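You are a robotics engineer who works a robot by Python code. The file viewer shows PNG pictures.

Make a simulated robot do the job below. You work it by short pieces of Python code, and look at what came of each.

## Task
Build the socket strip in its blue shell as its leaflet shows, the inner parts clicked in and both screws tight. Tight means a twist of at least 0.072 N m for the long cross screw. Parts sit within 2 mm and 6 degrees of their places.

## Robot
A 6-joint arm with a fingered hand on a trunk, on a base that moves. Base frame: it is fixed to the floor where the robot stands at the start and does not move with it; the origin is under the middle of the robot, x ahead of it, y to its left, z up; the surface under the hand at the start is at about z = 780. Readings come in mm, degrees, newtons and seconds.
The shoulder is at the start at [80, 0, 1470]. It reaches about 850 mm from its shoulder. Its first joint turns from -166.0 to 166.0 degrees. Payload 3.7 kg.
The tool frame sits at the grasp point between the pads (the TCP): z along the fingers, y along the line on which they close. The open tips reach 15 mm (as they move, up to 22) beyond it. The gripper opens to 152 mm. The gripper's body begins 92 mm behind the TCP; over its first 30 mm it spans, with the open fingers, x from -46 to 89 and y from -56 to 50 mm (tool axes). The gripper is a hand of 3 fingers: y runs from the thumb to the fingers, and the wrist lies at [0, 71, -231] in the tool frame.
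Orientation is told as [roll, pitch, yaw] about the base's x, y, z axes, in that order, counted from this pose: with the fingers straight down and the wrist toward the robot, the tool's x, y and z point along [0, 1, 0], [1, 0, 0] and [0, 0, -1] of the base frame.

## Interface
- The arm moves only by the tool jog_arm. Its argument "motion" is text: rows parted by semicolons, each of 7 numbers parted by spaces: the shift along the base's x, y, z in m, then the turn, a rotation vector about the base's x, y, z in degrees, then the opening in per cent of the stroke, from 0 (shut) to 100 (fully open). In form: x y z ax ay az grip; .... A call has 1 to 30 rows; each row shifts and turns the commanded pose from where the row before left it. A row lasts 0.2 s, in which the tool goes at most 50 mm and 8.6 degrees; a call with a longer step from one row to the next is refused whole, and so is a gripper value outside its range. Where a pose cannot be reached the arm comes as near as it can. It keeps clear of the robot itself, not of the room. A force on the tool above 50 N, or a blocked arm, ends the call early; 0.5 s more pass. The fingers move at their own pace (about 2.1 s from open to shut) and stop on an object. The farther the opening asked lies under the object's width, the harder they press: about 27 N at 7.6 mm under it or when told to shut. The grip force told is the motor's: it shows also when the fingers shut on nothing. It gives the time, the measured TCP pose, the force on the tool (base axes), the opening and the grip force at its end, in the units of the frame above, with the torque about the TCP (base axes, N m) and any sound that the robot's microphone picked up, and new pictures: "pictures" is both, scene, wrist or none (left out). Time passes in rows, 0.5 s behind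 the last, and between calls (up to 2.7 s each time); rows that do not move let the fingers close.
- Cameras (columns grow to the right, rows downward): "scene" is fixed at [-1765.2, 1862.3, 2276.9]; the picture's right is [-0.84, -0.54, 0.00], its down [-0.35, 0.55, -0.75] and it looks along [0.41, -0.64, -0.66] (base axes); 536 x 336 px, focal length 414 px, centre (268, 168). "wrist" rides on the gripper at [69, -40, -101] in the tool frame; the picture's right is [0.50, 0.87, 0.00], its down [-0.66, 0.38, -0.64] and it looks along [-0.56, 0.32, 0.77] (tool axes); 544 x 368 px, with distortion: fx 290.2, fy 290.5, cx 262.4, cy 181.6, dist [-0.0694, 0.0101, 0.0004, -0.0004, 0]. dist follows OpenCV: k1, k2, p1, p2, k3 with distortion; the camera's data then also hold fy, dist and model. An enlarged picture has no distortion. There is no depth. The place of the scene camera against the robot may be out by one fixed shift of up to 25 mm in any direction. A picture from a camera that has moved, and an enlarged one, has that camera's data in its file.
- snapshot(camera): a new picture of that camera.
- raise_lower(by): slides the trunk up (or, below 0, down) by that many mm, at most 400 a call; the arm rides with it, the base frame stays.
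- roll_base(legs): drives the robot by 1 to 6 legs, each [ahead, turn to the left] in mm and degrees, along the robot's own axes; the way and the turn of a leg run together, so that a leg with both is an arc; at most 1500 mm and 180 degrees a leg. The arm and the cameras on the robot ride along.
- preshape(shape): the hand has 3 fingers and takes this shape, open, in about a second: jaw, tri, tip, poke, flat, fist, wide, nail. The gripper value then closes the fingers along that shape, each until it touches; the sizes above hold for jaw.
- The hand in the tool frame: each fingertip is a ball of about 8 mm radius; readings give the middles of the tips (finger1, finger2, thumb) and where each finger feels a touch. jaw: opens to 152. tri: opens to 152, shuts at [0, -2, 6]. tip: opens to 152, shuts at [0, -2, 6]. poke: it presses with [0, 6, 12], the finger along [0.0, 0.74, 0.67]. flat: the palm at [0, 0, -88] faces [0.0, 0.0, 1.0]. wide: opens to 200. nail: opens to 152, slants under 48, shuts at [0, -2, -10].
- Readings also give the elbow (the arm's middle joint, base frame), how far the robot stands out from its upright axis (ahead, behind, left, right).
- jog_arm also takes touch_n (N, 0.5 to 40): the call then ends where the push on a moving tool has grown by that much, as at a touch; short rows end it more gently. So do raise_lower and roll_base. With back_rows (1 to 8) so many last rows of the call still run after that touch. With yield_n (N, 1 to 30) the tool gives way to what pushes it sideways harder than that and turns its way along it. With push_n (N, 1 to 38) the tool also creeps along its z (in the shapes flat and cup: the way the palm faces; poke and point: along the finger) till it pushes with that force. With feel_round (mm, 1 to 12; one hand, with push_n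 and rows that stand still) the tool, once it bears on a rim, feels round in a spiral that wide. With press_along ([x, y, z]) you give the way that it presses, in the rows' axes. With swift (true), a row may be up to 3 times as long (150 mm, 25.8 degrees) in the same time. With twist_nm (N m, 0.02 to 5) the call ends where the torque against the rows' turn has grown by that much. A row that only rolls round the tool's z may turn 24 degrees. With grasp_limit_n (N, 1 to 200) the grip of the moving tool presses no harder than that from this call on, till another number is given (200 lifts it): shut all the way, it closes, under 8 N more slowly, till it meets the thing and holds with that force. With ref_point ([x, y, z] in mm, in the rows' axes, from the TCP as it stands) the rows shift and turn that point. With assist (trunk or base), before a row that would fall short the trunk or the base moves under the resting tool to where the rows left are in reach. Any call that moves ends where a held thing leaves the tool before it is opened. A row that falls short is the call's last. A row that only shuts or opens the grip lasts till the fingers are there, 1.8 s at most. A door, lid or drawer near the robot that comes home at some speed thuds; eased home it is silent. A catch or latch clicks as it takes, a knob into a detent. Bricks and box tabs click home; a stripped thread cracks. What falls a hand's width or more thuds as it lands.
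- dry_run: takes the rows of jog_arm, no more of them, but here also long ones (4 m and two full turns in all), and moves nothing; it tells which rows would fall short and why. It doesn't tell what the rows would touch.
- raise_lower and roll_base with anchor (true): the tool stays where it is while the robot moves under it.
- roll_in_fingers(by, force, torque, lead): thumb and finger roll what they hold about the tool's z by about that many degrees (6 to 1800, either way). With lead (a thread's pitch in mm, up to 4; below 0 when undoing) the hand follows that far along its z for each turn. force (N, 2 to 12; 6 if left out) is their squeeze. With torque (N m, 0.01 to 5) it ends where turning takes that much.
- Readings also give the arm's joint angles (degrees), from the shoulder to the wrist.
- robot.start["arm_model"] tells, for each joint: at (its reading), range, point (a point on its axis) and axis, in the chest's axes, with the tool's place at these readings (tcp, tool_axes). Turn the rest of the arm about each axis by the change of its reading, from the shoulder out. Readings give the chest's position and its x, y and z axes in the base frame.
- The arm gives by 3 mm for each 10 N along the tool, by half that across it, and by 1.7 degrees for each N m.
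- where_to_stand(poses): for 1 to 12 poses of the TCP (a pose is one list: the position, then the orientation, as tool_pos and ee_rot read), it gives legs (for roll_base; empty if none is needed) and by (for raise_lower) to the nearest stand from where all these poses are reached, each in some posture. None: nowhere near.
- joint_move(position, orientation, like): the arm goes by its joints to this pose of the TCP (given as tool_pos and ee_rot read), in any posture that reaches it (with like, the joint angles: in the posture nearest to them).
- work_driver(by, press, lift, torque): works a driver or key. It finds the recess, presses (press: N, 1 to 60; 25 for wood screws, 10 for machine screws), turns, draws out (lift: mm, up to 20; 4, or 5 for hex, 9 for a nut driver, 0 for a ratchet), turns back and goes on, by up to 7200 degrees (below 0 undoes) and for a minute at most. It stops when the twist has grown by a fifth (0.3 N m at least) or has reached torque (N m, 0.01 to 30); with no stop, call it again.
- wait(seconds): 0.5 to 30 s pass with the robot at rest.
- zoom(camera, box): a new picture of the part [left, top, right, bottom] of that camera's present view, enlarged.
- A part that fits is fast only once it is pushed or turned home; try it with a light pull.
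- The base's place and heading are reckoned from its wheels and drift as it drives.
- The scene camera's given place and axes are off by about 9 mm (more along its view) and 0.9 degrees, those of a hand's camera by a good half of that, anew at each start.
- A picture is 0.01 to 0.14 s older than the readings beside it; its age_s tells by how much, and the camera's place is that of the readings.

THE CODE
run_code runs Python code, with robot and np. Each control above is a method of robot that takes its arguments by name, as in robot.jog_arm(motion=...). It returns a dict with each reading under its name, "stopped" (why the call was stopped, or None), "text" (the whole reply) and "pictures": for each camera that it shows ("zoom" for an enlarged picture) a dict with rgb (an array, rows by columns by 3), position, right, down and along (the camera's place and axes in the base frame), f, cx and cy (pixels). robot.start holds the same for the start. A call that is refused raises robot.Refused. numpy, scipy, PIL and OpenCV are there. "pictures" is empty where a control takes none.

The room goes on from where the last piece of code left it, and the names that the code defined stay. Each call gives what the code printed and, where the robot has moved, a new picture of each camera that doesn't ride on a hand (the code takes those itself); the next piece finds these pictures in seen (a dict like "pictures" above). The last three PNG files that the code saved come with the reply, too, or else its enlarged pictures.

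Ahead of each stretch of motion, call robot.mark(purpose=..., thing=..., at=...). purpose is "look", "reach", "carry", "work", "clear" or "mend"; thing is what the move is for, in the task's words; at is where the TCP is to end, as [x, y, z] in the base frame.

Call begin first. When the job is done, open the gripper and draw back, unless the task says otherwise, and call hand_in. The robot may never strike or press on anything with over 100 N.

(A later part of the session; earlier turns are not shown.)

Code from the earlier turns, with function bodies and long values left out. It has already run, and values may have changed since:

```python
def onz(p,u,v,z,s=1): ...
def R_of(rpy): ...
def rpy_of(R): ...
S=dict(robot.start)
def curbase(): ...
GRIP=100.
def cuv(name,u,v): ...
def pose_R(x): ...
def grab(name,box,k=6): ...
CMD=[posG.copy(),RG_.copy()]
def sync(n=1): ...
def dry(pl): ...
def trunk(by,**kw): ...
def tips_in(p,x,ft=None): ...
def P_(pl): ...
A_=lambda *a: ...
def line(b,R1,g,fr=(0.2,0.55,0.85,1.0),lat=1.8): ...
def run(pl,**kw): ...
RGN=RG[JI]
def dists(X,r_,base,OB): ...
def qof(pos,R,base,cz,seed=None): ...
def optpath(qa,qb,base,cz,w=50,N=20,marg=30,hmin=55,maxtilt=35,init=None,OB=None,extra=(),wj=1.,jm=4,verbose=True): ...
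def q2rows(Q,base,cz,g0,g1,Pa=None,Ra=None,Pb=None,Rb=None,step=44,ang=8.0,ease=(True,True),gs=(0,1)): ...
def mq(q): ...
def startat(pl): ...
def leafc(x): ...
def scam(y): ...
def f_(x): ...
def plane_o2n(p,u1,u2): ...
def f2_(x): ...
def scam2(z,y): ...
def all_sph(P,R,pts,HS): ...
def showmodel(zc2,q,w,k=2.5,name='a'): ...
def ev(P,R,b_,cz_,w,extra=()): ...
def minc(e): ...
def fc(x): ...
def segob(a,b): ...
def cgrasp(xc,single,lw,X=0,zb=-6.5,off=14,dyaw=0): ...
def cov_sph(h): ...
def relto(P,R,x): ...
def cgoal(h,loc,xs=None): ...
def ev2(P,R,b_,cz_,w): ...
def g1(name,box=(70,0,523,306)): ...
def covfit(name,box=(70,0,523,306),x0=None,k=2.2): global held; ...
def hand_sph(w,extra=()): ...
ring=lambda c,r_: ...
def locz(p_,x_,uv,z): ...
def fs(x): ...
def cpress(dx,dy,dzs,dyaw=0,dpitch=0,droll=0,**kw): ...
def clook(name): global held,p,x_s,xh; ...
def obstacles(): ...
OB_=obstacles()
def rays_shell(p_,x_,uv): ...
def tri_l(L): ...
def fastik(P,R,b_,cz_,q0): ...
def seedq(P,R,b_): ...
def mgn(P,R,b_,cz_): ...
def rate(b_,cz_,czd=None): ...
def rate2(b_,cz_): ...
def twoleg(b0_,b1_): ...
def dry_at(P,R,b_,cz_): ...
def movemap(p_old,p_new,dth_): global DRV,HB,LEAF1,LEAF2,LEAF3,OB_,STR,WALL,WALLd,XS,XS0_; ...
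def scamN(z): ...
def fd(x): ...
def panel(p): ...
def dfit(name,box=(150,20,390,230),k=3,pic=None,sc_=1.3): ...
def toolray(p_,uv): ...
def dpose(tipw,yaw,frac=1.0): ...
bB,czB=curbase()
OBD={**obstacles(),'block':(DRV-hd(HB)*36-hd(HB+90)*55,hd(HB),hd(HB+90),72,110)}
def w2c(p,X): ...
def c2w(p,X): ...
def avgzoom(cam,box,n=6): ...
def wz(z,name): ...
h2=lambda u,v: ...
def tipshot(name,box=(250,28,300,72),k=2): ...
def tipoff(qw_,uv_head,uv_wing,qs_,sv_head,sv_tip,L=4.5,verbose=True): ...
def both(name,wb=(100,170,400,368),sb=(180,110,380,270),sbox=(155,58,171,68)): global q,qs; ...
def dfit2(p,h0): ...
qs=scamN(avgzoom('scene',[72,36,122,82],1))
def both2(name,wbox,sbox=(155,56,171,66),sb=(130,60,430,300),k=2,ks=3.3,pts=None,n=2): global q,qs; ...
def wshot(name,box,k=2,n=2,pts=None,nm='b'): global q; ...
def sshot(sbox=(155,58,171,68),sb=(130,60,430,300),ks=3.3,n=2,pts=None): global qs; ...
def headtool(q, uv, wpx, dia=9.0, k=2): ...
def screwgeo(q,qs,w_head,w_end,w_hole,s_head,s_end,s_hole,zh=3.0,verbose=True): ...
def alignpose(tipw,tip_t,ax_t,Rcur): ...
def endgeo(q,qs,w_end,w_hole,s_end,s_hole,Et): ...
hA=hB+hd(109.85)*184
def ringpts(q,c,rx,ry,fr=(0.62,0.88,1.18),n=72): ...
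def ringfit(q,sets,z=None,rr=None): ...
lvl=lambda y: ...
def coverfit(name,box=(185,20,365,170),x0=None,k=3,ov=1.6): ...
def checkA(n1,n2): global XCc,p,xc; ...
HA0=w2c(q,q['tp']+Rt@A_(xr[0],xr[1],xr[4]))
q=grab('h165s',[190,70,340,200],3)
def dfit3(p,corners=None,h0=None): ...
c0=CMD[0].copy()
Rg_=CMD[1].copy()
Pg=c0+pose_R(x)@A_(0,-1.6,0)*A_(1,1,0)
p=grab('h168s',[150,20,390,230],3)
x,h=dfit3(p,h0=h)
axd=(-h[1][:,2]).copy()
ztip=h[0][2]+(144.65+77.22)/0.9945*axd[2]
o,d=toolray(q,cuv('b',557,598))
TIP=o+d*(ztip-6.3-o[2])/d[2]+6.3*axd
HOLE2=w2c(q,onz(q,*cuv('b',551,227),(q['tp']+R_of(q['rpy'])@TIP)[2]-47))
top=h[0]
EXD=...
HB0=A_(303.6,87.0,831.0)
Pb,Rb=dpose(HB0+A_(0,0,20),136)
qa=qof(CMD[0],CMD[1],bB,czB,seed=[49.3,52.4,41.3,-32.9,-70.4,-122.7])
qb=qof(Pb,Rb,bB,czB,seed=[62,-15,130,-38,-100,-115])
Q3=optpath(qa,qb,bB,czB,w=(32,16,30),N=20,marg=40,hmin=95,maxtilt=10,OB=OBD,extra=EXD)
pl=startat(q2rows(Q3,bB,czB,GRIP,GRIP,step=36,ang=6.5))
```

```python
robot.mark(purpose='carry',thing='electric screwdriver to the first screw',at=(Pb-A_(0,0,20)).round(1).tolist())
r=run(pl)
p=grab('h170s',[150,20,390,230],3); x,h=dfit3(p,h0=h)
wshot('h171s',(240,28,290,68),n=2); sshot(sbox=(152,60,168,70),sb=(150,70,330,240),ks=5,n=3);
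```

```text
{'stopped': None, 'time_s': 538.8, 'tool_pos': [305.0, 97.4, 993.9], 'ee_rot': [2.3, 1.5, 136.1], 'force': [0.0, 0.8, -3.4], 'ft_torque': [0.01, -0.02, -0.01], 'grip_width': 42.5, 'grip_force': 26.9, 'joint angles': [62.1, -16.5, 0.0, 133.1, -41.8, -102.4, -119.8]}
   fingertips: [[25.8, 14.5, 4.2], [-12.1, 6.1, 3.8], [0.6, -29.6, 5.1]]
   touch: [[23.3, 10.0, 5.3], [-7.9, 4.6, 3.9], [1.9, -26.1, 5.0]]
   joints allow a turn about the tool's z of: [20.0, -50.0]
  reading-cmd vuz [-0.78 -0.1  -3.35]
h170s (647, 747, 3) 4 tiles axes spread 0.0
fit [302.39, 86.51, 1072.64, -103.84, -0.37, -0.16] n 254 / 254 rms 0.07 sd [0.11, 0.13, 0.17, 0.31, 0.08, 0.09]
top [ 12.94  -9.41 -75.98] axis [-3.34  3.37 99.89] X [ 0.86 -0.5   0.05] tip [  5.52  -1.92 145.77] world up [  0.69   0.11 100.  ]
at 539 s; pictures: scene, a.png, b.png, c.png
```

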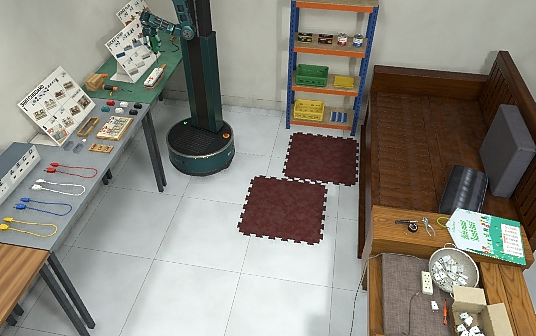

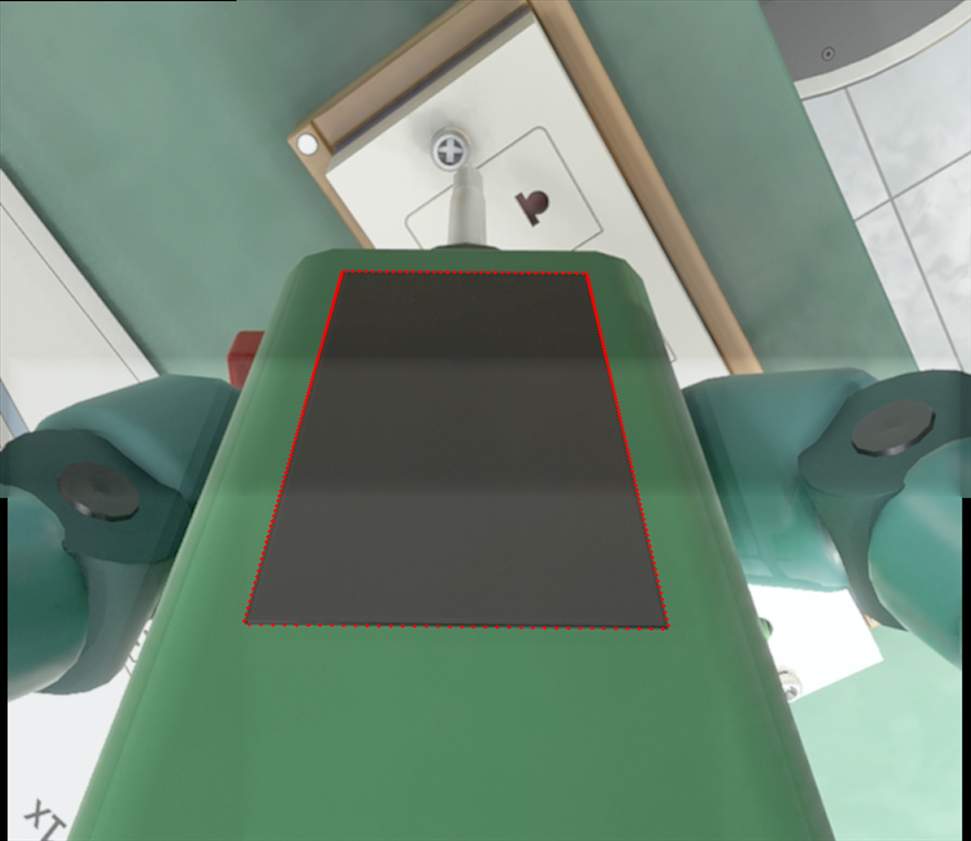

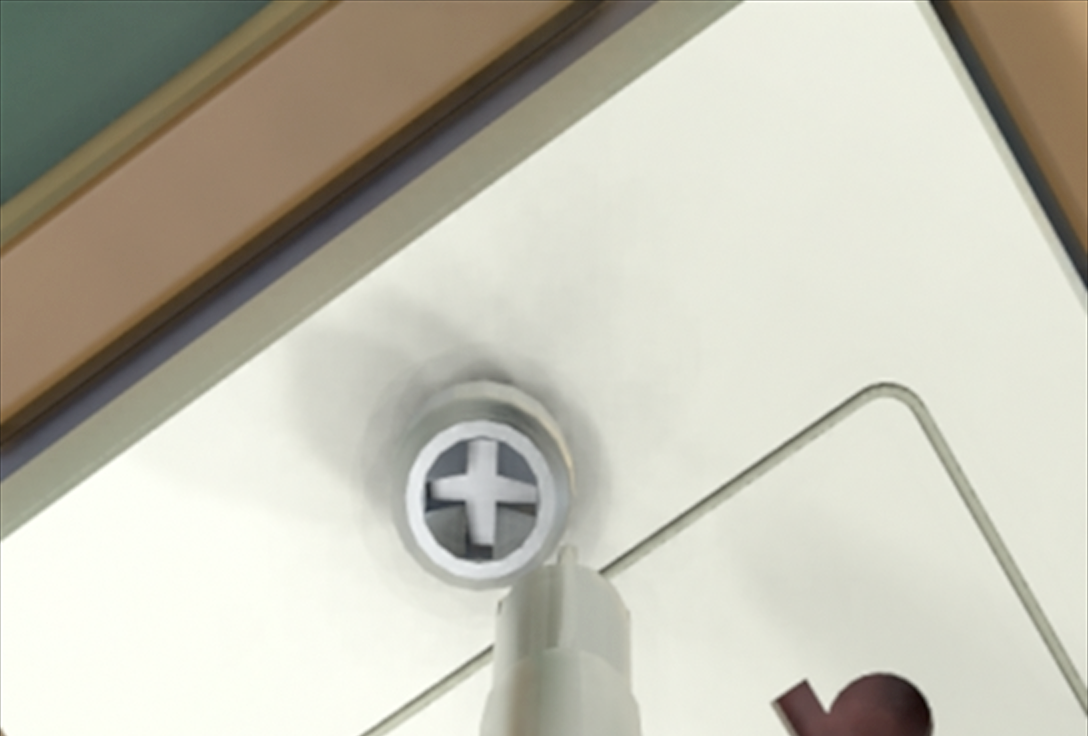

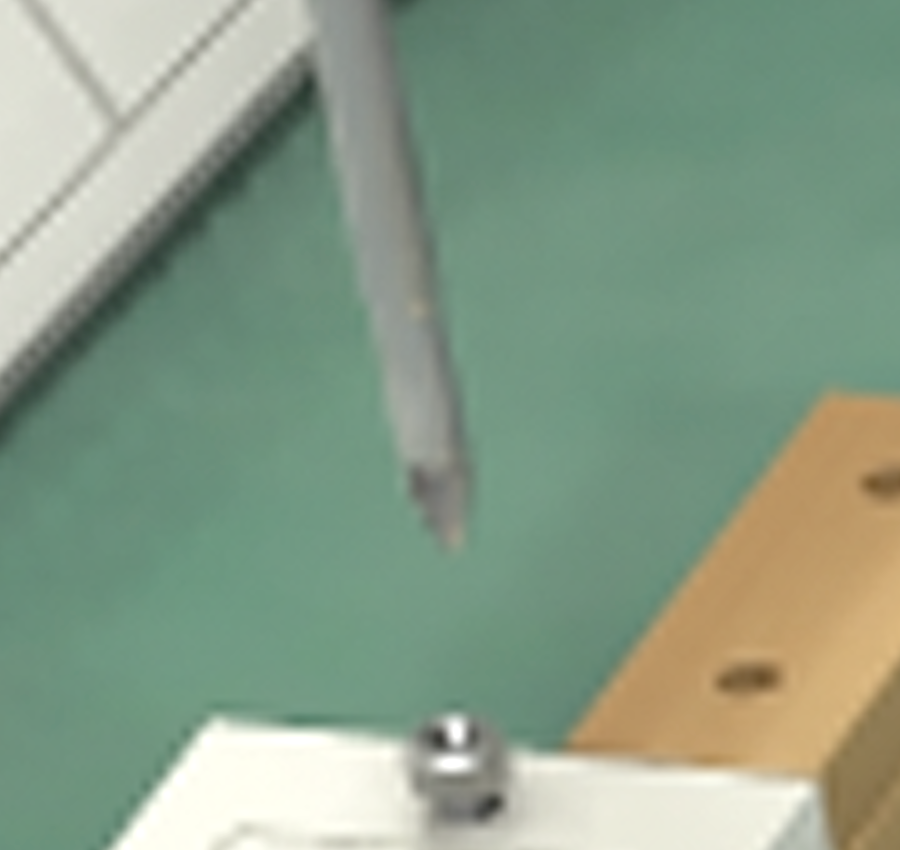

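```python
axd=(-h[1][:,2]).copy(); TIP=A_(TIP[0],TIP[1],146.85)
tt,T,X=tipoff(q,cuv('b',481,499),cuv('b',564,613),qs,cuv('c',453,735),cuv('c',455,548),L=6.3)
TIP=tt.copy(); HB0=w2c(q,X)
Pn,Rn=alignpose(HB0+A_(0,0,2.5),TIP,axd,CMD[1]); print(Pn-CMD[0],rpy_of(Rn))
robot.mark(purpose='reach',thing='first screw with the driver',at=(Pn-A_(0,0,6)).round(1).tolist())
r=run(line(Pn,Rn,0,fr=(0.3,0.65,0.9,1.0)),touch_n=3)
wshot('h172s',(245,42,285,72),n=2); sshot(sbox=(152,60,168,70),sb=(190,140,290,240),ks=8,n=3);
```

```text
tip tool [  4.75  -1.32 146.85] tip [300.94  87.17 849.52] head [305.18  87.35 830.36] [0.02, 0.02] head-tip [  4.23   0.18 -19.16] off [-0.3 -1.5  1.6]
[  3.89  -0.08 -16.62] [  1.92   1.93 136.03]
{'stopped': None, 'time_s': 540.2, 'tool_pos': [307.3, 98.3, 977.8], 'ee_rot': [2.3, 1.6, 136.1], 'force': [0.1, -0.3, -3.3], 'ft_torque': [0.06, 0.01, 0.0], 'grip_width': 42.5, 'grip_force': 27.0, 'joint angles': [62.5, -16.7, 0.0, 129.7, -41.2, -99.4, -117.7]}
   fingertips: [[25.8, 14.5, 4.2], [-12.1, 6.1, 3.8], [0.6, -29.6, 5.1]]
   touch: [[23.5, 9.9, 4.9], [-7.8, 5.2, 3.6], [2.2, -26.2, 4.7]]
   joints allow a turn about the tool's z of: [20.0, -50.0]
  reading-cmd vuz [-1.88  1.41 -2.83]
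at 540 s; pictures: scene, b.png, c.png
```

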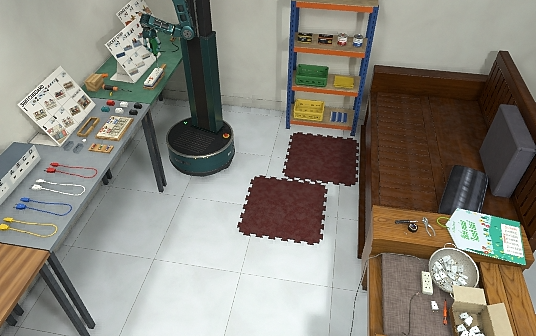

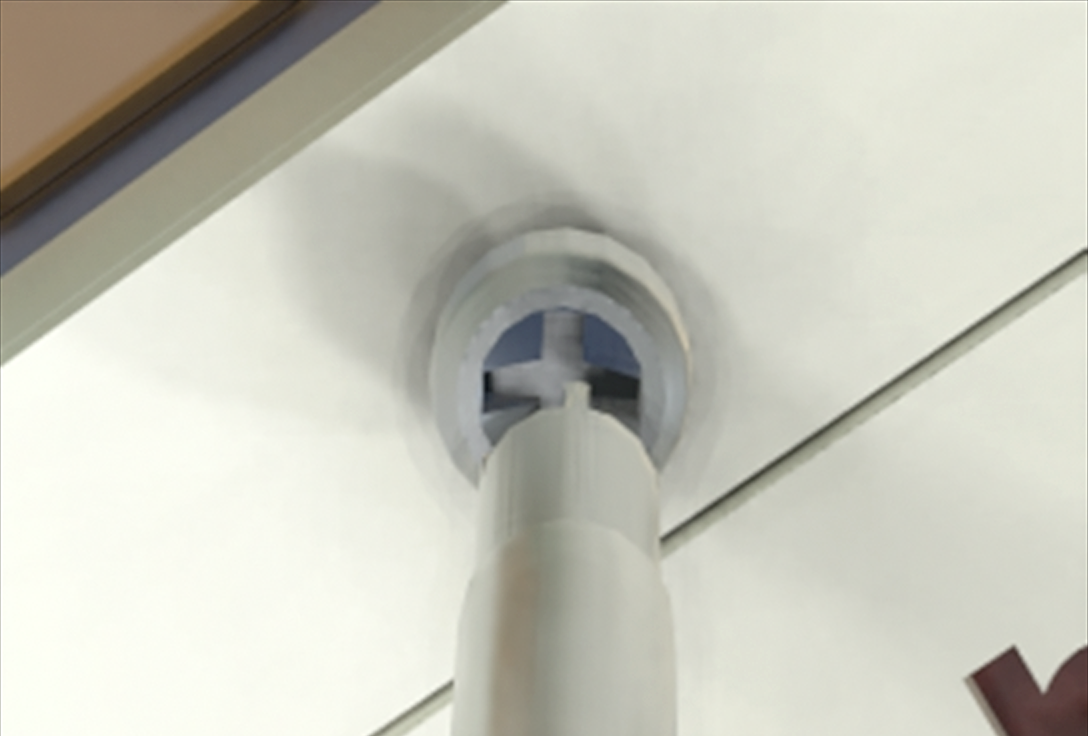

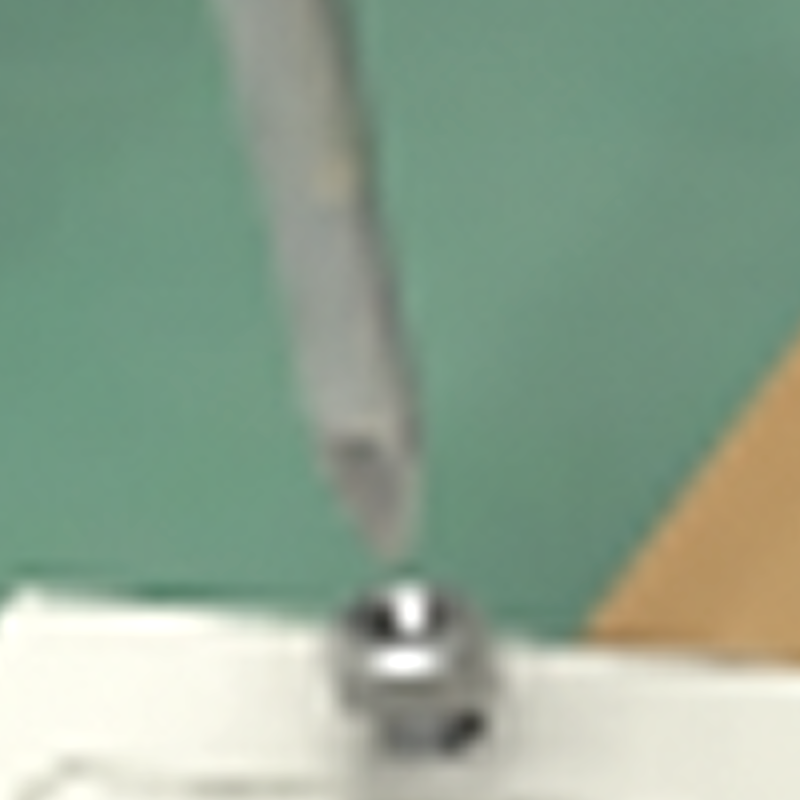

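```python
tt,T,X=tipoff(q,cuv('b',561,398),cuv('b',569,478),qs,cuv('c',405,616),cuv('c',397,558),L=6.3)
d=X-T; dd=d*A_(1,1,0); P0=CMD[0].copy(); R=CMD[1].copy()
r=run(P_([(P0+dd-A_(0,0,z),R,0) for z in (1,2.5,4,5.5,7,8.5,10)]),touch_n=2.5); print(CMD[0]-P0)
wshot('h173s',(245,42,285,72),n=1); sshot(sbox=(152,60,168,70),sb=(190,140,290,240),ks=8,n=2);
```

```text
tip tool [  4.52  -1.29 146.85] tip [305.28  86.57 832.59] head [305.59  86.43 828.92] [0.04, 0.04] head-tip [ 0.31 -0.14 -3.68] off [-0.8 -1.4  0.9]
{'stopped': "stopped in row 7: the force on the tool changed by as much as was asked; the commanded pose now lies on the row's line, as far along as the tool got", 'time_s': 542.1, 'tool_pos': [309.4, 97.0, 971.6], 'ee_rot': [2.3, 1.5, 136.1], 'force': [-0.9, 1.1, -2.8], 'ft_torque': [0.06, 0.04, -0.01], 'grip_width': 42.6, 'grip_force': 27.1, 'joint angles': [62.9, -16.9, 0.0, 128.3, -40.9, -98.0, -116.9]}
   fingertips: [[25.8, 14.5, 4.2], [-12.1, 6.1, 3.8], [0.6, -29.6, 5.1]]
   touch: [[22.7, 10.1, 5.2], [-8.1, 5.1, 4.3], [2.2, -26.1, 4.4]]
   joints allow a turn about the tool's z of: [20.0, -50.0]
   stopped in row 7: the force on the tool changed by as much as was asked; the commanded pose now lies on the row's line, as far along as the tool got
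  reading-cmd vuz [-0.67 -0.34  0.97]
[-0.73  0.21 -8.58]
at 542 s; pictures: scene, b.png, c.png
```

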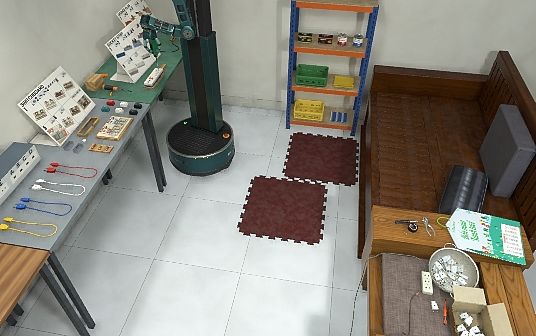

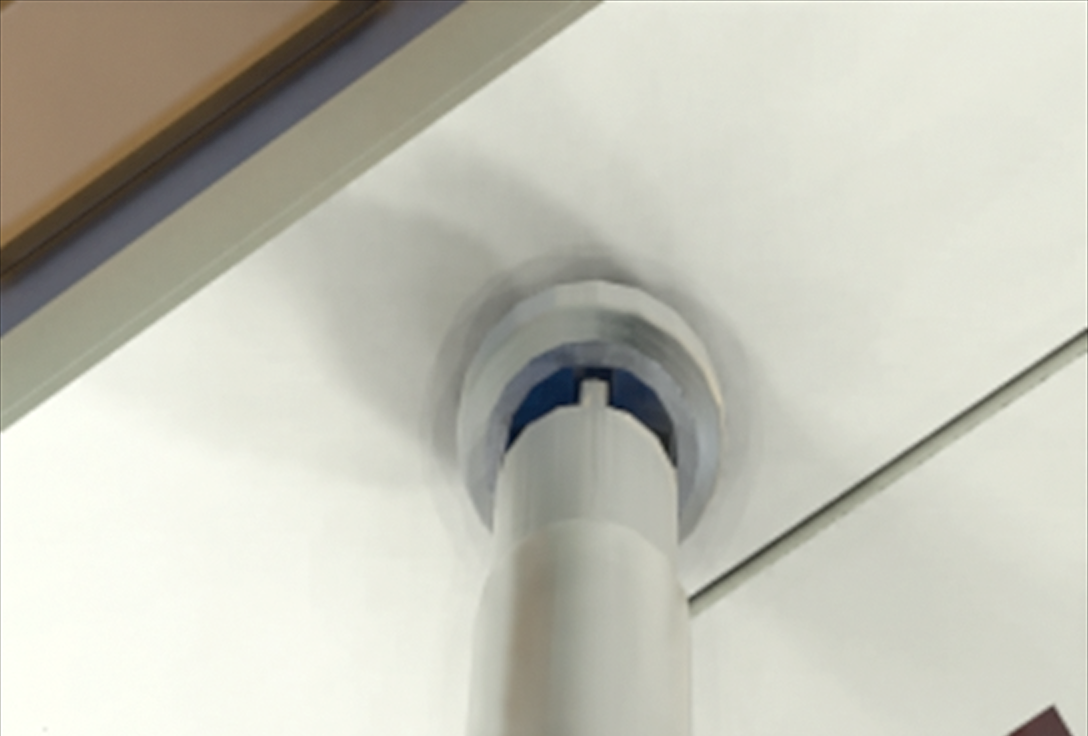

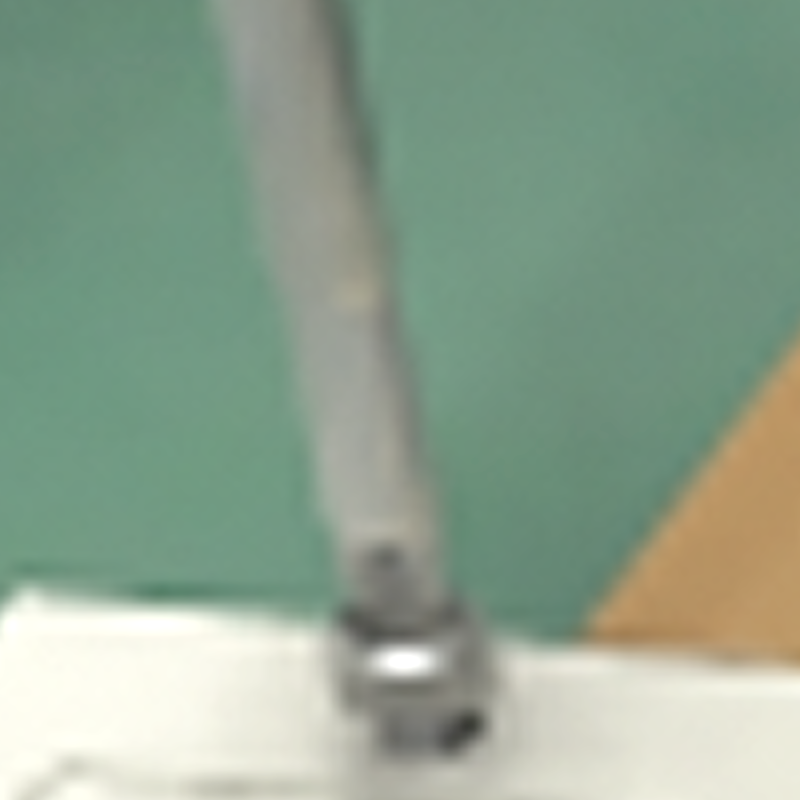

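```python
P0=CMD[0].copy(); R=CMD[1].copy(); ZB0=S['tool_pos'][2]
robot.mark(purpose='work',thing='first screw',at=(P0-A_(0,0,3)).round(1).tolist())
r=run(P_([(P0,R,0)]*15),push_n=12,press_along=[0,0,-1]); print(r['text'])
wshot('h174s',(245,42,285,72),n=1); sshot(sbox=(152,60,168,70),sb=(190,140,290,240),ks=8,n=1);
```

```text
{'stopped': None, 'time_s': 545.6, 'tool_pos': [310.5, 98.7, 967.7], 'ee_rot': [2.3, 1.6, 136.4], 'force': [-0.5, 0.9, 8.1], 'ft_torque': [0.02, 0.07, 0.01], 'grip_width': 42.9, 'grip_force': 26.8, 'joint angles': [62.8, -16.8, 0.0, 127.4, -41.0, -97.3, -116.3]}
   mean force: [-0.25, 0.49, 7.2]
   fingertips: [[25.7, 14.5, 3.6], [-12.1, 6.1, 3.8], [0.0, -30.7, 3.5]]
   touch: [[22.7, 10.5, 4.3], [-7.8, 5.0, 3.8], [1.7, -26.1, 4.3]]
   joints allow a turn about the tool's z of: [20.0, -50.0]
  reading-cmd vuz [ 1.83  0.1  -4.35]
time_s: 545.6
tool_pos: [310.5, 98.7, 967.7]
ee_rot: [2.3, 1.6, 136.4]
force: [-0.5, 0.9, 8.1]
mean force: [-0.25, 0.49, 7.2]
ft_torque: [0.02, 0.07, 0.01]
grip_width: 42.9
grip_force: 26.8
shape: jaw
fingertips: [[25.7, 14.5, 3.6], [-12.1, 6.1, 3.8], [0.0, -30.7, 3.5]]
touch: [[22.7, 10.5, 4.3], [-7.8, 5.0, 3.8], [1.7, -26.1, 4.3]]
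joint angles: [62.8, -16.8, 0.0, 127.4, -41.0, -97.3, -116.3]
elbow: [41.4, 25.3, 1138.4]
joints allow a turn about the tool's z of: [20.0, -50.0]
trunk travel left (down, up): [-834.0, 6.0]
robot x, y, heading: [101.4, -21.8, 93.8]
stands out: [268.0, 268.0, 304.0, 304.0]
chest position: [102.1, -19.8, 1472.3]
chest axes: [[-0.0694, 0.9976, 0.0001], [-0.9976, -0.0694, -0.0004], [-0.0004, -0.0001, 1.0]]
at 549 s; pictures: scene, b.png, c.png
```

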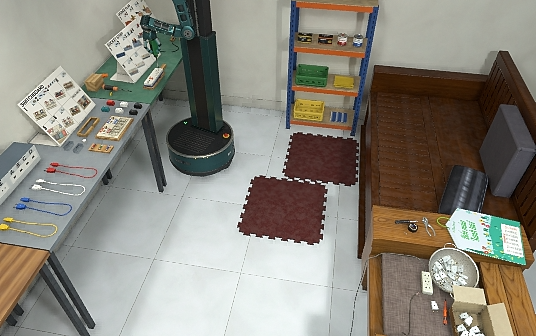

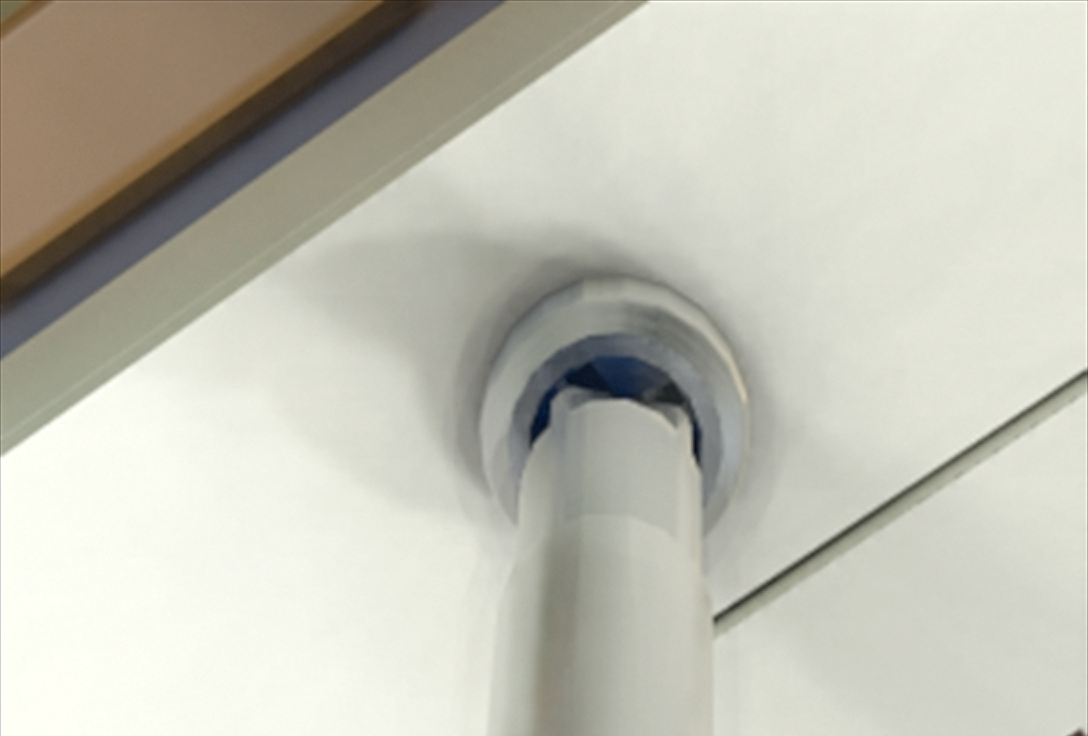

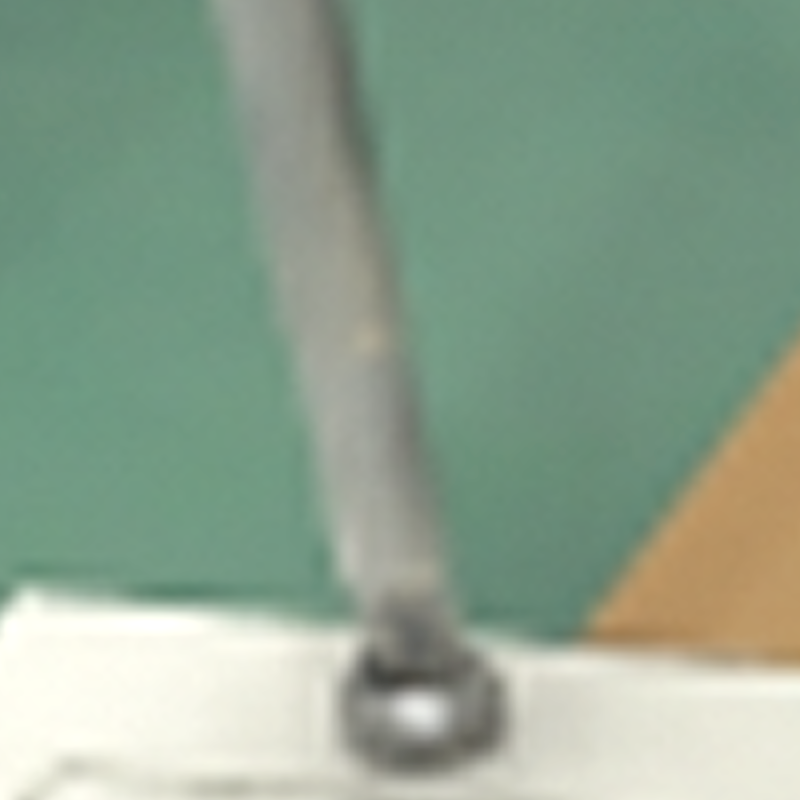

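```python
P0=CMD[0].copy(); R=CMD[1].copy()
wshot('h175s',(245,42,285,72),n=1,nm='a')
r=run(P_([(P0,R,0)]*6),push_n=13,press_along=[0,0,-1]); print([l for l in r['text'].split('\n') if 'sound' in l or 'heard' in l], r.keys())
wshot('h176s',(245,42,285,72),n=1); sshot(sbox=(152,60,168,70),sb=(190,150,290,250),ks=8,n=1);
```

```text
{'stopped': None, 'time_s': 553.7, 'tool_pos': [308.7, 98.4, 966.3], 'ee_rot': [2.2, 1.6, 136.4], 'force': [-0.6, -0.2, 10.1], 'ft_torque': [-0.04, 0.02, 0.15], 'grip_width': 43.7, 'grip_force': 26.9, 'joint angles': [62.6, -17.1, 0.0, 127.3, -41.0, -97.1, -115.9]}
   mean force: [-0.08, 0.62, 9.48]
   fingertips: [[25.0, 14.6, 3.7], [-11.0, 5.8, 3.8], [0.0, -30.7, 3.5]]
   touch: [[23.3, 11.6, 4.1], [-7.6, 4.4, 4.3], [2.5, -25.2, 5.2]]
   joints allow a turn about the tool's z of: [30.0, -50.0]
  reading-cmd vuz [-1.48  0.4  -1.17]
[] dict_keys(['stopped', 'text', 'time_s', 'tool_pos', 'ee_rot', 'force', 'mean force', 'ft_torque', 'grip_width', 'grip_force', 'shape', 'fingertips', 'touch', 'joint angles', 'elbow', "joints allow a turn about the tool's z of", 'trunk travel left (down, up)', 'robot x, y, heading', 'stands out', 'chest position', 'chest axes', 'pictures'])
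at 557 s; pictures: scene, a.png, b.png, c.png
```

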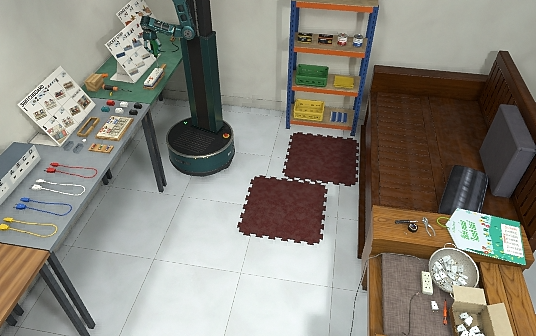

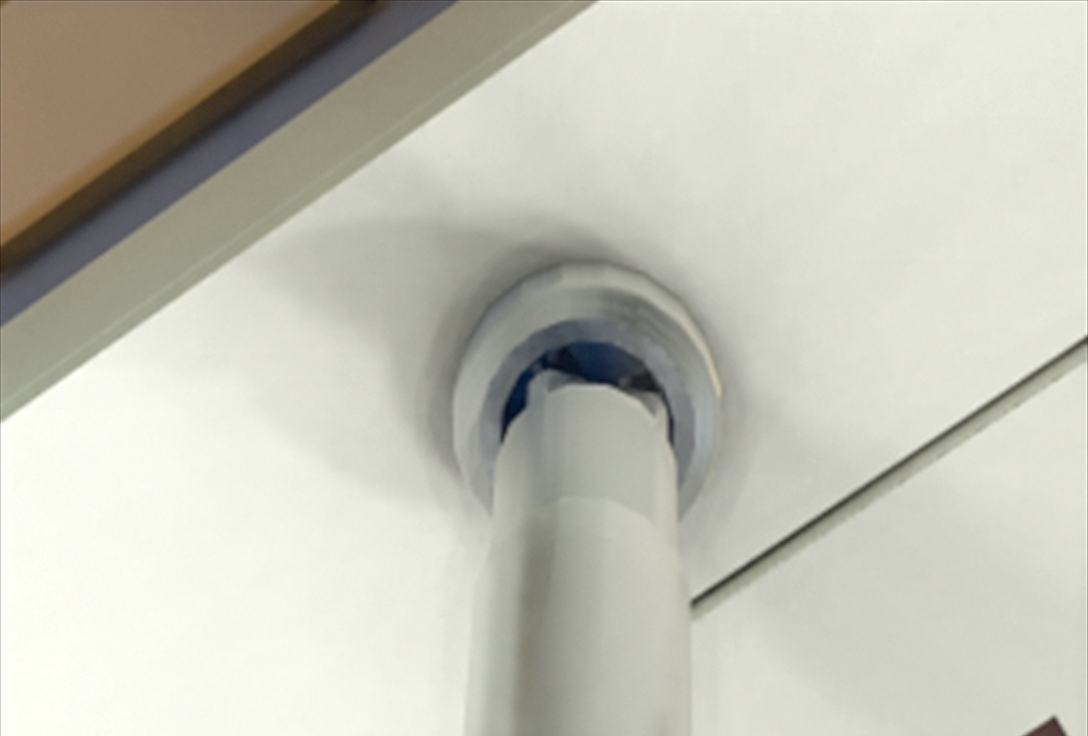

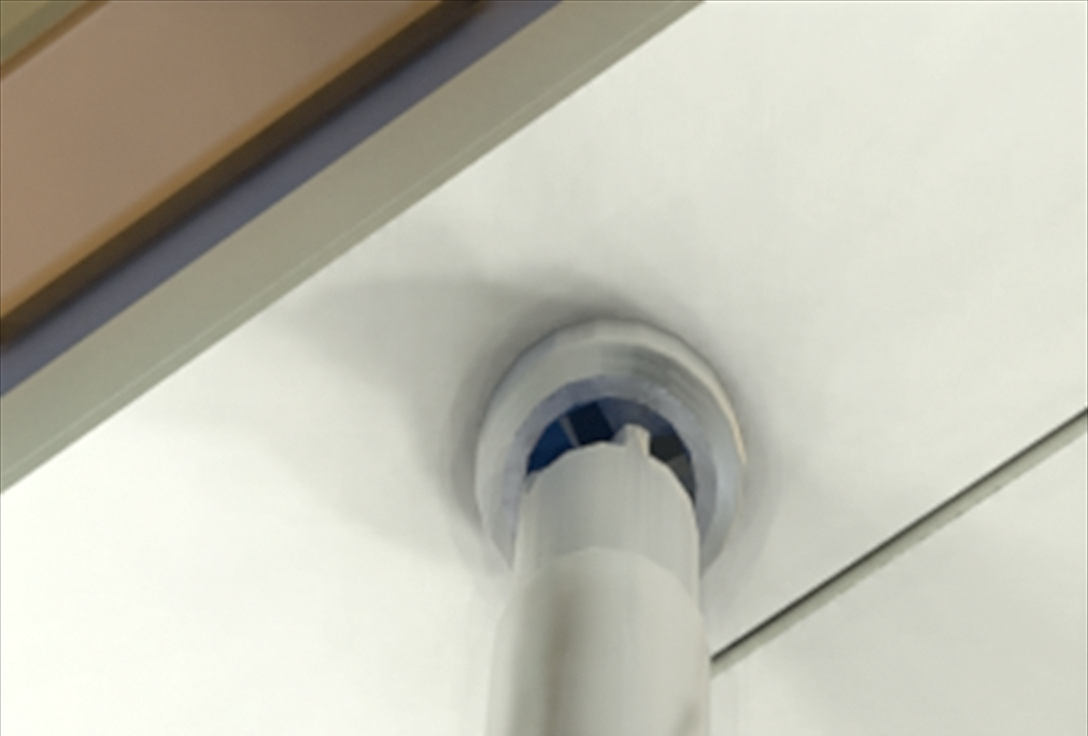

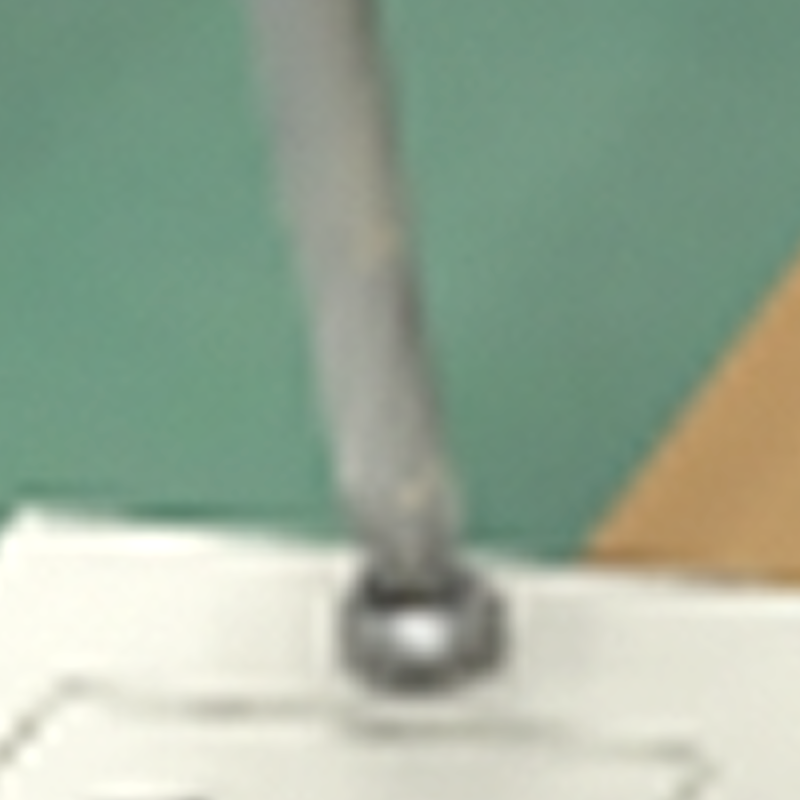

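```python
P0=CMD[0].copy(); R=CMD[1].copy()
robot.mark(purpose='clear',thing='first screw',at=(P0+A_(0,0,30)).round(1).tolist())
r=run(P_([(P0+A_(0,0,z),R,0) for z in (8,20,30)])); print(r['text'][-300:])
p=grab('h177s',[150,20,390,230],3); x,h=dfit3(p,h0=h)
wshot('h178s',(240,28,290,68),n=3); sshot(sbox=(152,60,168,70),sb=(150,70,330,250),ks=5,n=3);
```

```text
{'stopped': None, 'time_s': 558.2, 'tool_pos': [309.5, 98.6, 992.7], 'ee_rot': [2.2, 1.6, 136.3], 'force': [-0.2, -0.2, -3.2], 'ft_torque': [0.02, 0.04, -0.02], 'grip_width': 44.1, 'grip_force': 27.3, 'joint angles': [62.4, -15.8, 0.0, 132.3, -41.7, -101.9, -119.9]}
   fingertips: [[25.0, 14.6, 3.7], [-9.3, 5.1, 1.8], [0.3, -31.4, 4.0]]
   touch: [[23.0, 9.4, 3.8], [-5.4, 3.0, 3.3], [3.2, -27.2, 3.9]]
   joints allow a turn about the tool's z of: [20.0, -50.0]
  reading-cmd vuz [ 1.34  0.26 -4.39]
ow a turn about the tool's z of: [20.0, -50.0]
trunk travel left (down, up): [-834.0, 6.0]
robot x, y, heading: [101.4, -21.8, 93.8]
stands out: [268.0, 268.0, 304.0, 304.0]
chest position: [101.4, -21.0, 1473.4]
chest axes: [[-0.0694, 0.9976, 0.0], [-0.9976, -0.0694, 0.0002], [0.0002, 0.0001, 1.0]]
h177s (647, 747, 3) 4 tiles axes spread 0.0
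fit [305.74, 77.82, 1071.82, -101.45, -0.83, 3.64] n 254 / 254 rms 0.07 sd [0.11, 0.11, 0.17, 0.27, 0.08, 0.08]
top [ 20.17 -15.13 -77.34] axis [-8.46  7.71 99.34] X [ 0.84 -0.53  0.11] tip [  1.39   1.98 143.2 ] world up [ 0.17 -6.51 99.79]
at 558 s; pictures: scene, a.png, b.png, c.png
```

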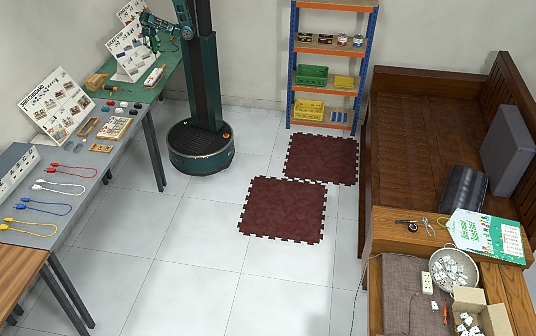

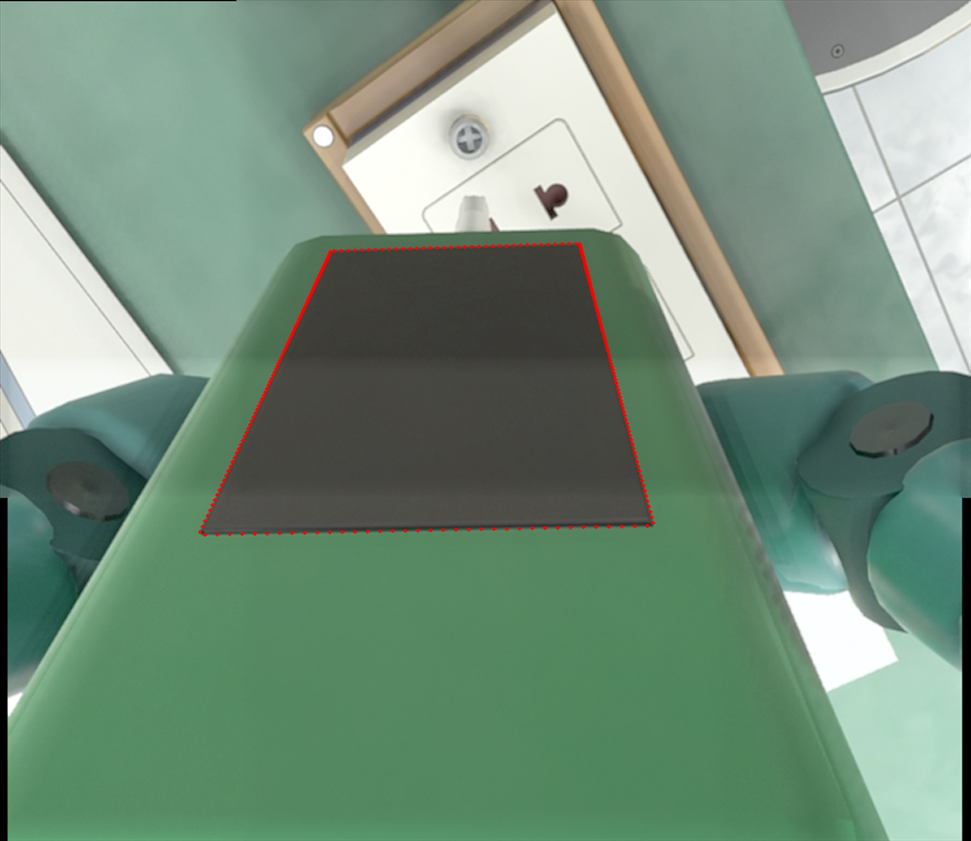

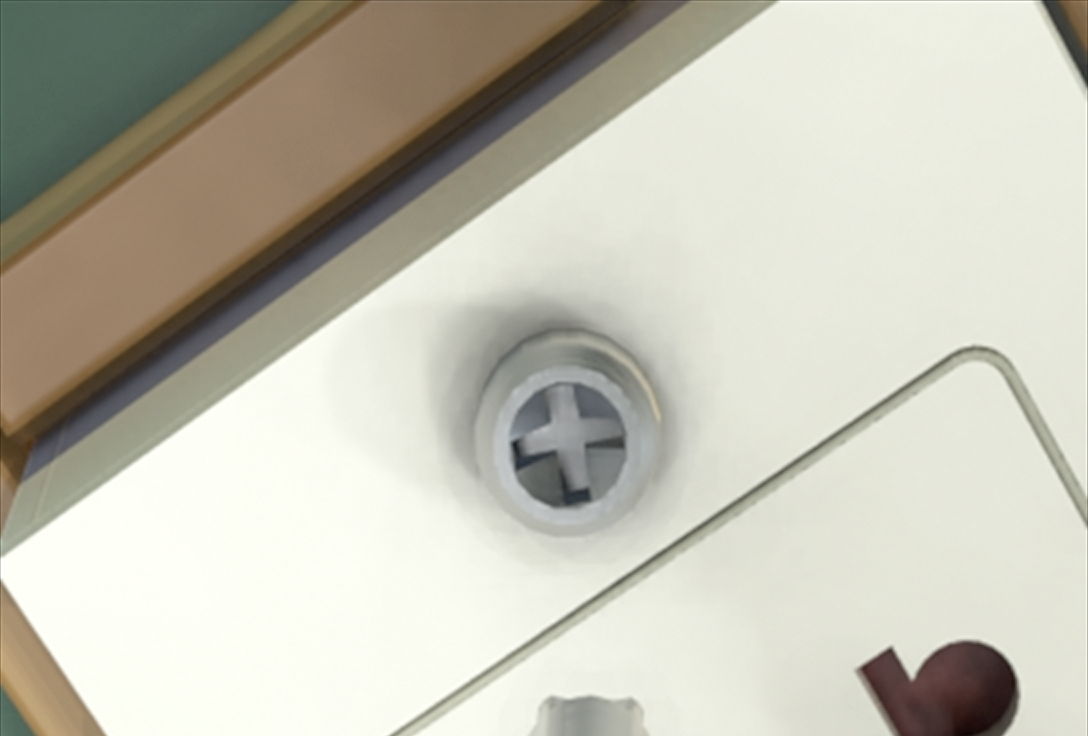

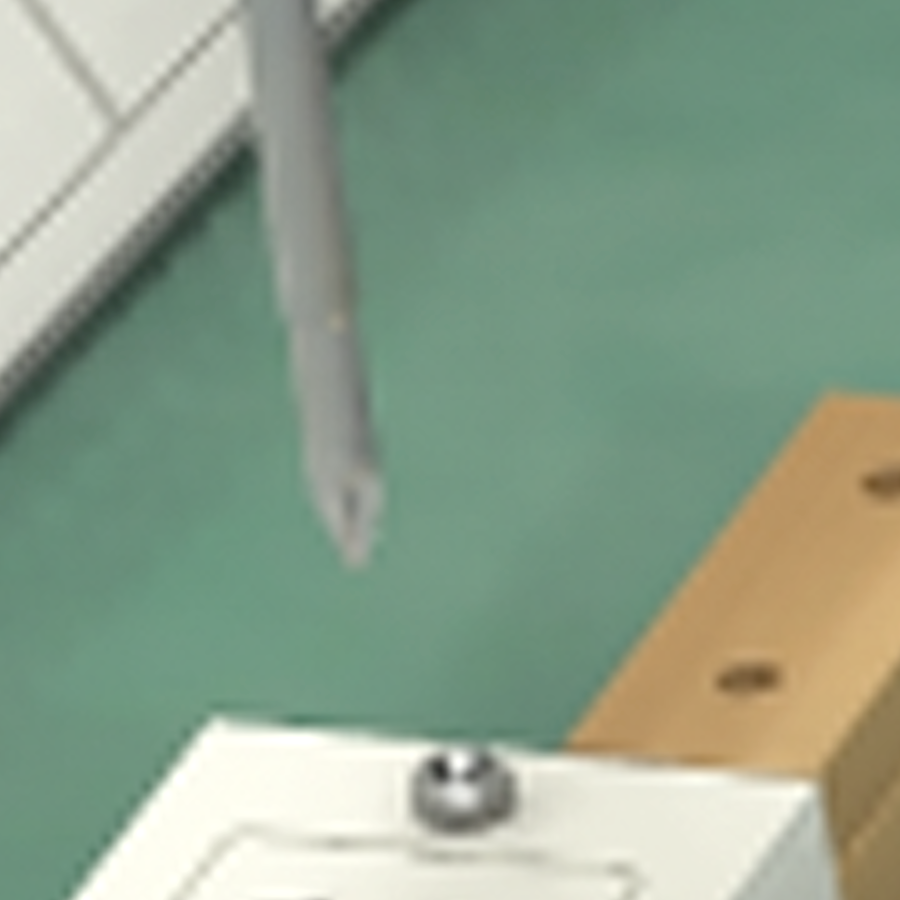

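```python
print(tips_in(p,x,np.array(S['fingertips']))); sync()
axd=(-h[1][:,2]).copy(); ztip=h[0][2]+223.1*axd[2]
wshot('h179s',(250,52,280,74),n=4); print(ztip,q['f'])
TIP=A_(0.4,2.6,ztip)
def mg2(P,R):
    q_,e,pts=fastik(P,R,bB,czB,seedq(P,R,bB)); nm,X,r_=all_sph(P[None],R[None],pts[None],hand_sph(45)); Dd=dists(X,r_,bB,OB_)
    return round(e,1),q_.round().astype(int).tolist(),int(np.min(q_-RGN[:,0])),int(np.min(RGN[:,1]-q_)),int(Dd['column'].min()),nm[Dd['column'].argmin()]
print(RGN.T)
for y in range(160,206,5): print(y,mg2(*dpose(HA0+A_(0,0,6),y)))
```

```text
[[ -2.6 -26.1 -82.4]
 [-26.6   0.3 -82.7]
 [  1.1  26.  -81.2]]
144.2973512477579 4072.4
[[-164.  -66.    2. -164. -115. -172.]
 [ 164.  124.  147.  164.   55.  172.]]
160 (0.0, [18, -3, 117, -49, -114, -107], 1, 30, 94, 'up2')
165 (0.0, [18, -5, 118, -48, -111, -109], 4, 28, 90, 'elbow')
170 (0.0, [17, -6, 119, -47, -108, -112], 7, 27, 82, 'elbow')
175 (0.0, [16, -8, 121, -47, -105, -115], 10, 26, 73, 'elbow')
180 (0.0, [16, -9, 122, -45, -102, -118], 13, 24, 65, 'elbow')
185 (0.0, [16, -11, 124, -44, -98, -121], 16, 23, 56, 'elbow')
190 (0.0, [16, -12, 125, -42, -95, -125], 20, 22, 47, 'elbow')
195 (0.0, [16, -14, 126, -41, -92, -128], 23, 20, 38, 'elbow')
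200 (0.0, [17, -15, 127, -38, -88, -132], 26, 19, 30, 'elbow')
205 (0.0, [18, -17, 129, -36, -85, -136], 30, 18, 22, 'elbow')
at 558 s; pictures: b.png
```

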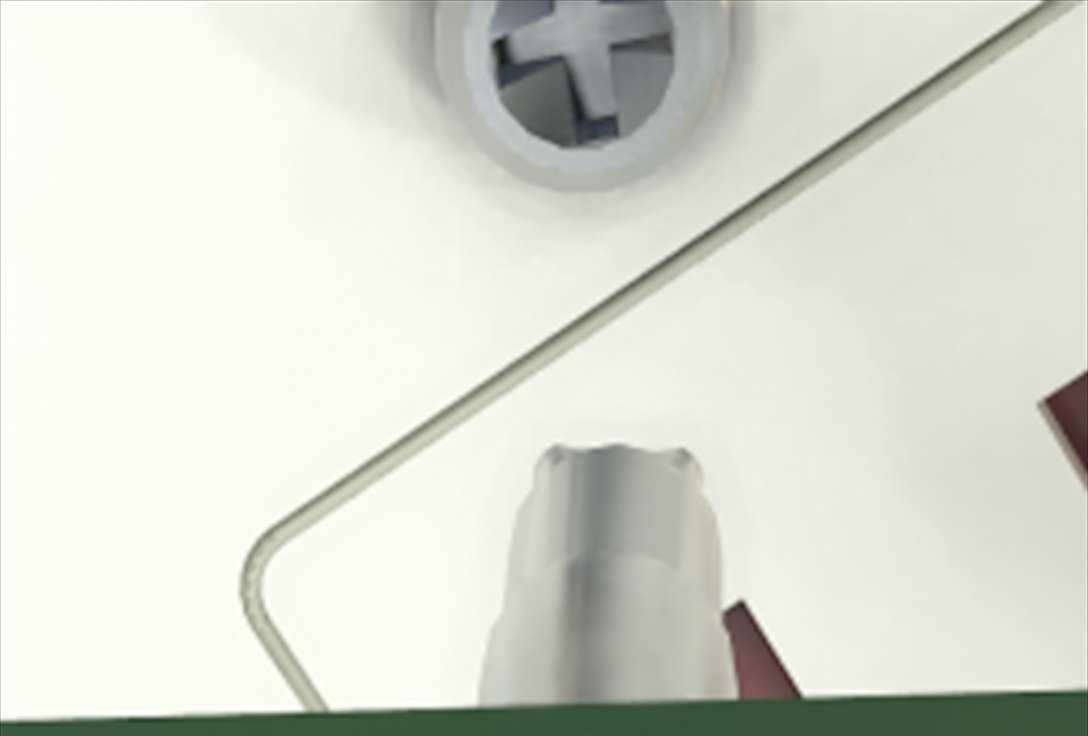

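```python
o,d=toolray(q,cuv('b',618,534)); TIP=o+d*(ztip-6.3-o[2])/d[2]+6.3*axd; print(TIP, 'tip now',CMD[0]+CMD[1]@TIP)
top=h[0]; EXD=[(n,top+axd*d_,r_) for n,d_,r_ in(('db25',25,28),('db55',55,28),('db85',85,28),('bar',118,28),('bit150',150,5),('bit170',170,5),('bit190',190,5),('bit205',205,5),('bit218',218,5))]
Pb,Rb=dpose(HA0+A_(1,0,14),175); print(mg2(Pb,Rb),rpy_of(Rb))
qa=qof(CMD[0],CMD[1],bB,czB,seed=[62.4,-15.8,132.3,-41.7,-101.9,-119.9]); qb=qof(Pb,Rb,bB,czB,seed=[16,-8,122,-47,-106,-115])
Q4=optpath(qa,qb,bB,czB,w=(32,13,30),N=12,marg=40,hmin=66,maxtilt=12,OB=OBD,extra=EXD,jm=6)
pl=startat(q2rows(Q4,bB,czB,GRIP,GRIP,step=30,ang=6)); dry(pl); print([ (p_[0]+p_[1]@TIP).round().tolist() for p_ in pl])
```

```text
[  0.46   2.65 144.26] tip now [305.93  93.34 848.87]
(0.0, [17, -7, 122, -47, -106, -117], 9, 24, 76, 'elbow') [  4.87   4.42 175.19]
cost 343
  [323, -26, 993] [2, 2, 136] [63, -16, 132, -41, -101, -120] {'table': (67, 'bit218')}
  [328, 4, 993] [3, 2, 143] [55, -15, 132, -42, -103, -120] {'table': (67, 'bit218')}
  [331, 35, 994] [3, 2, 150] [47, -14, 131, -43, -104, -119] {'table': (68, 'bit218')}
  [332, 66, 995] [4, 2, 156] [39, -13, 130, -44, -105, -119] {'table': (69, 'bit218')}
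  [331, 98, 996] [4, 3, 162] [31, -11, 128, -45, -106, -118] {}
  [328, 131, 995] [4, 4, 169] [24, -9, 126, -46, -107, -118] {'table': (69, 'bit218')}
  [322, 163, 988] [5, 4, 175] [17, -7, 122, -47, -106, -117] {'table': (63, 'bit218')}
every row is in reach
[[306.0, 93.0, 849.0], [303.0, 105.0, 849.0], [296.0, 129.0, 849.0], [289.0, 152.0, 850.0], [281.0, 177.0, 851.0], [272.0, 201.0, 852.0], [262.0, 226.0, 852.0], [250.0, 249.0, 848.0], [244.0, 260.0, 845.0]]
at 558 s; pictures: scene
```

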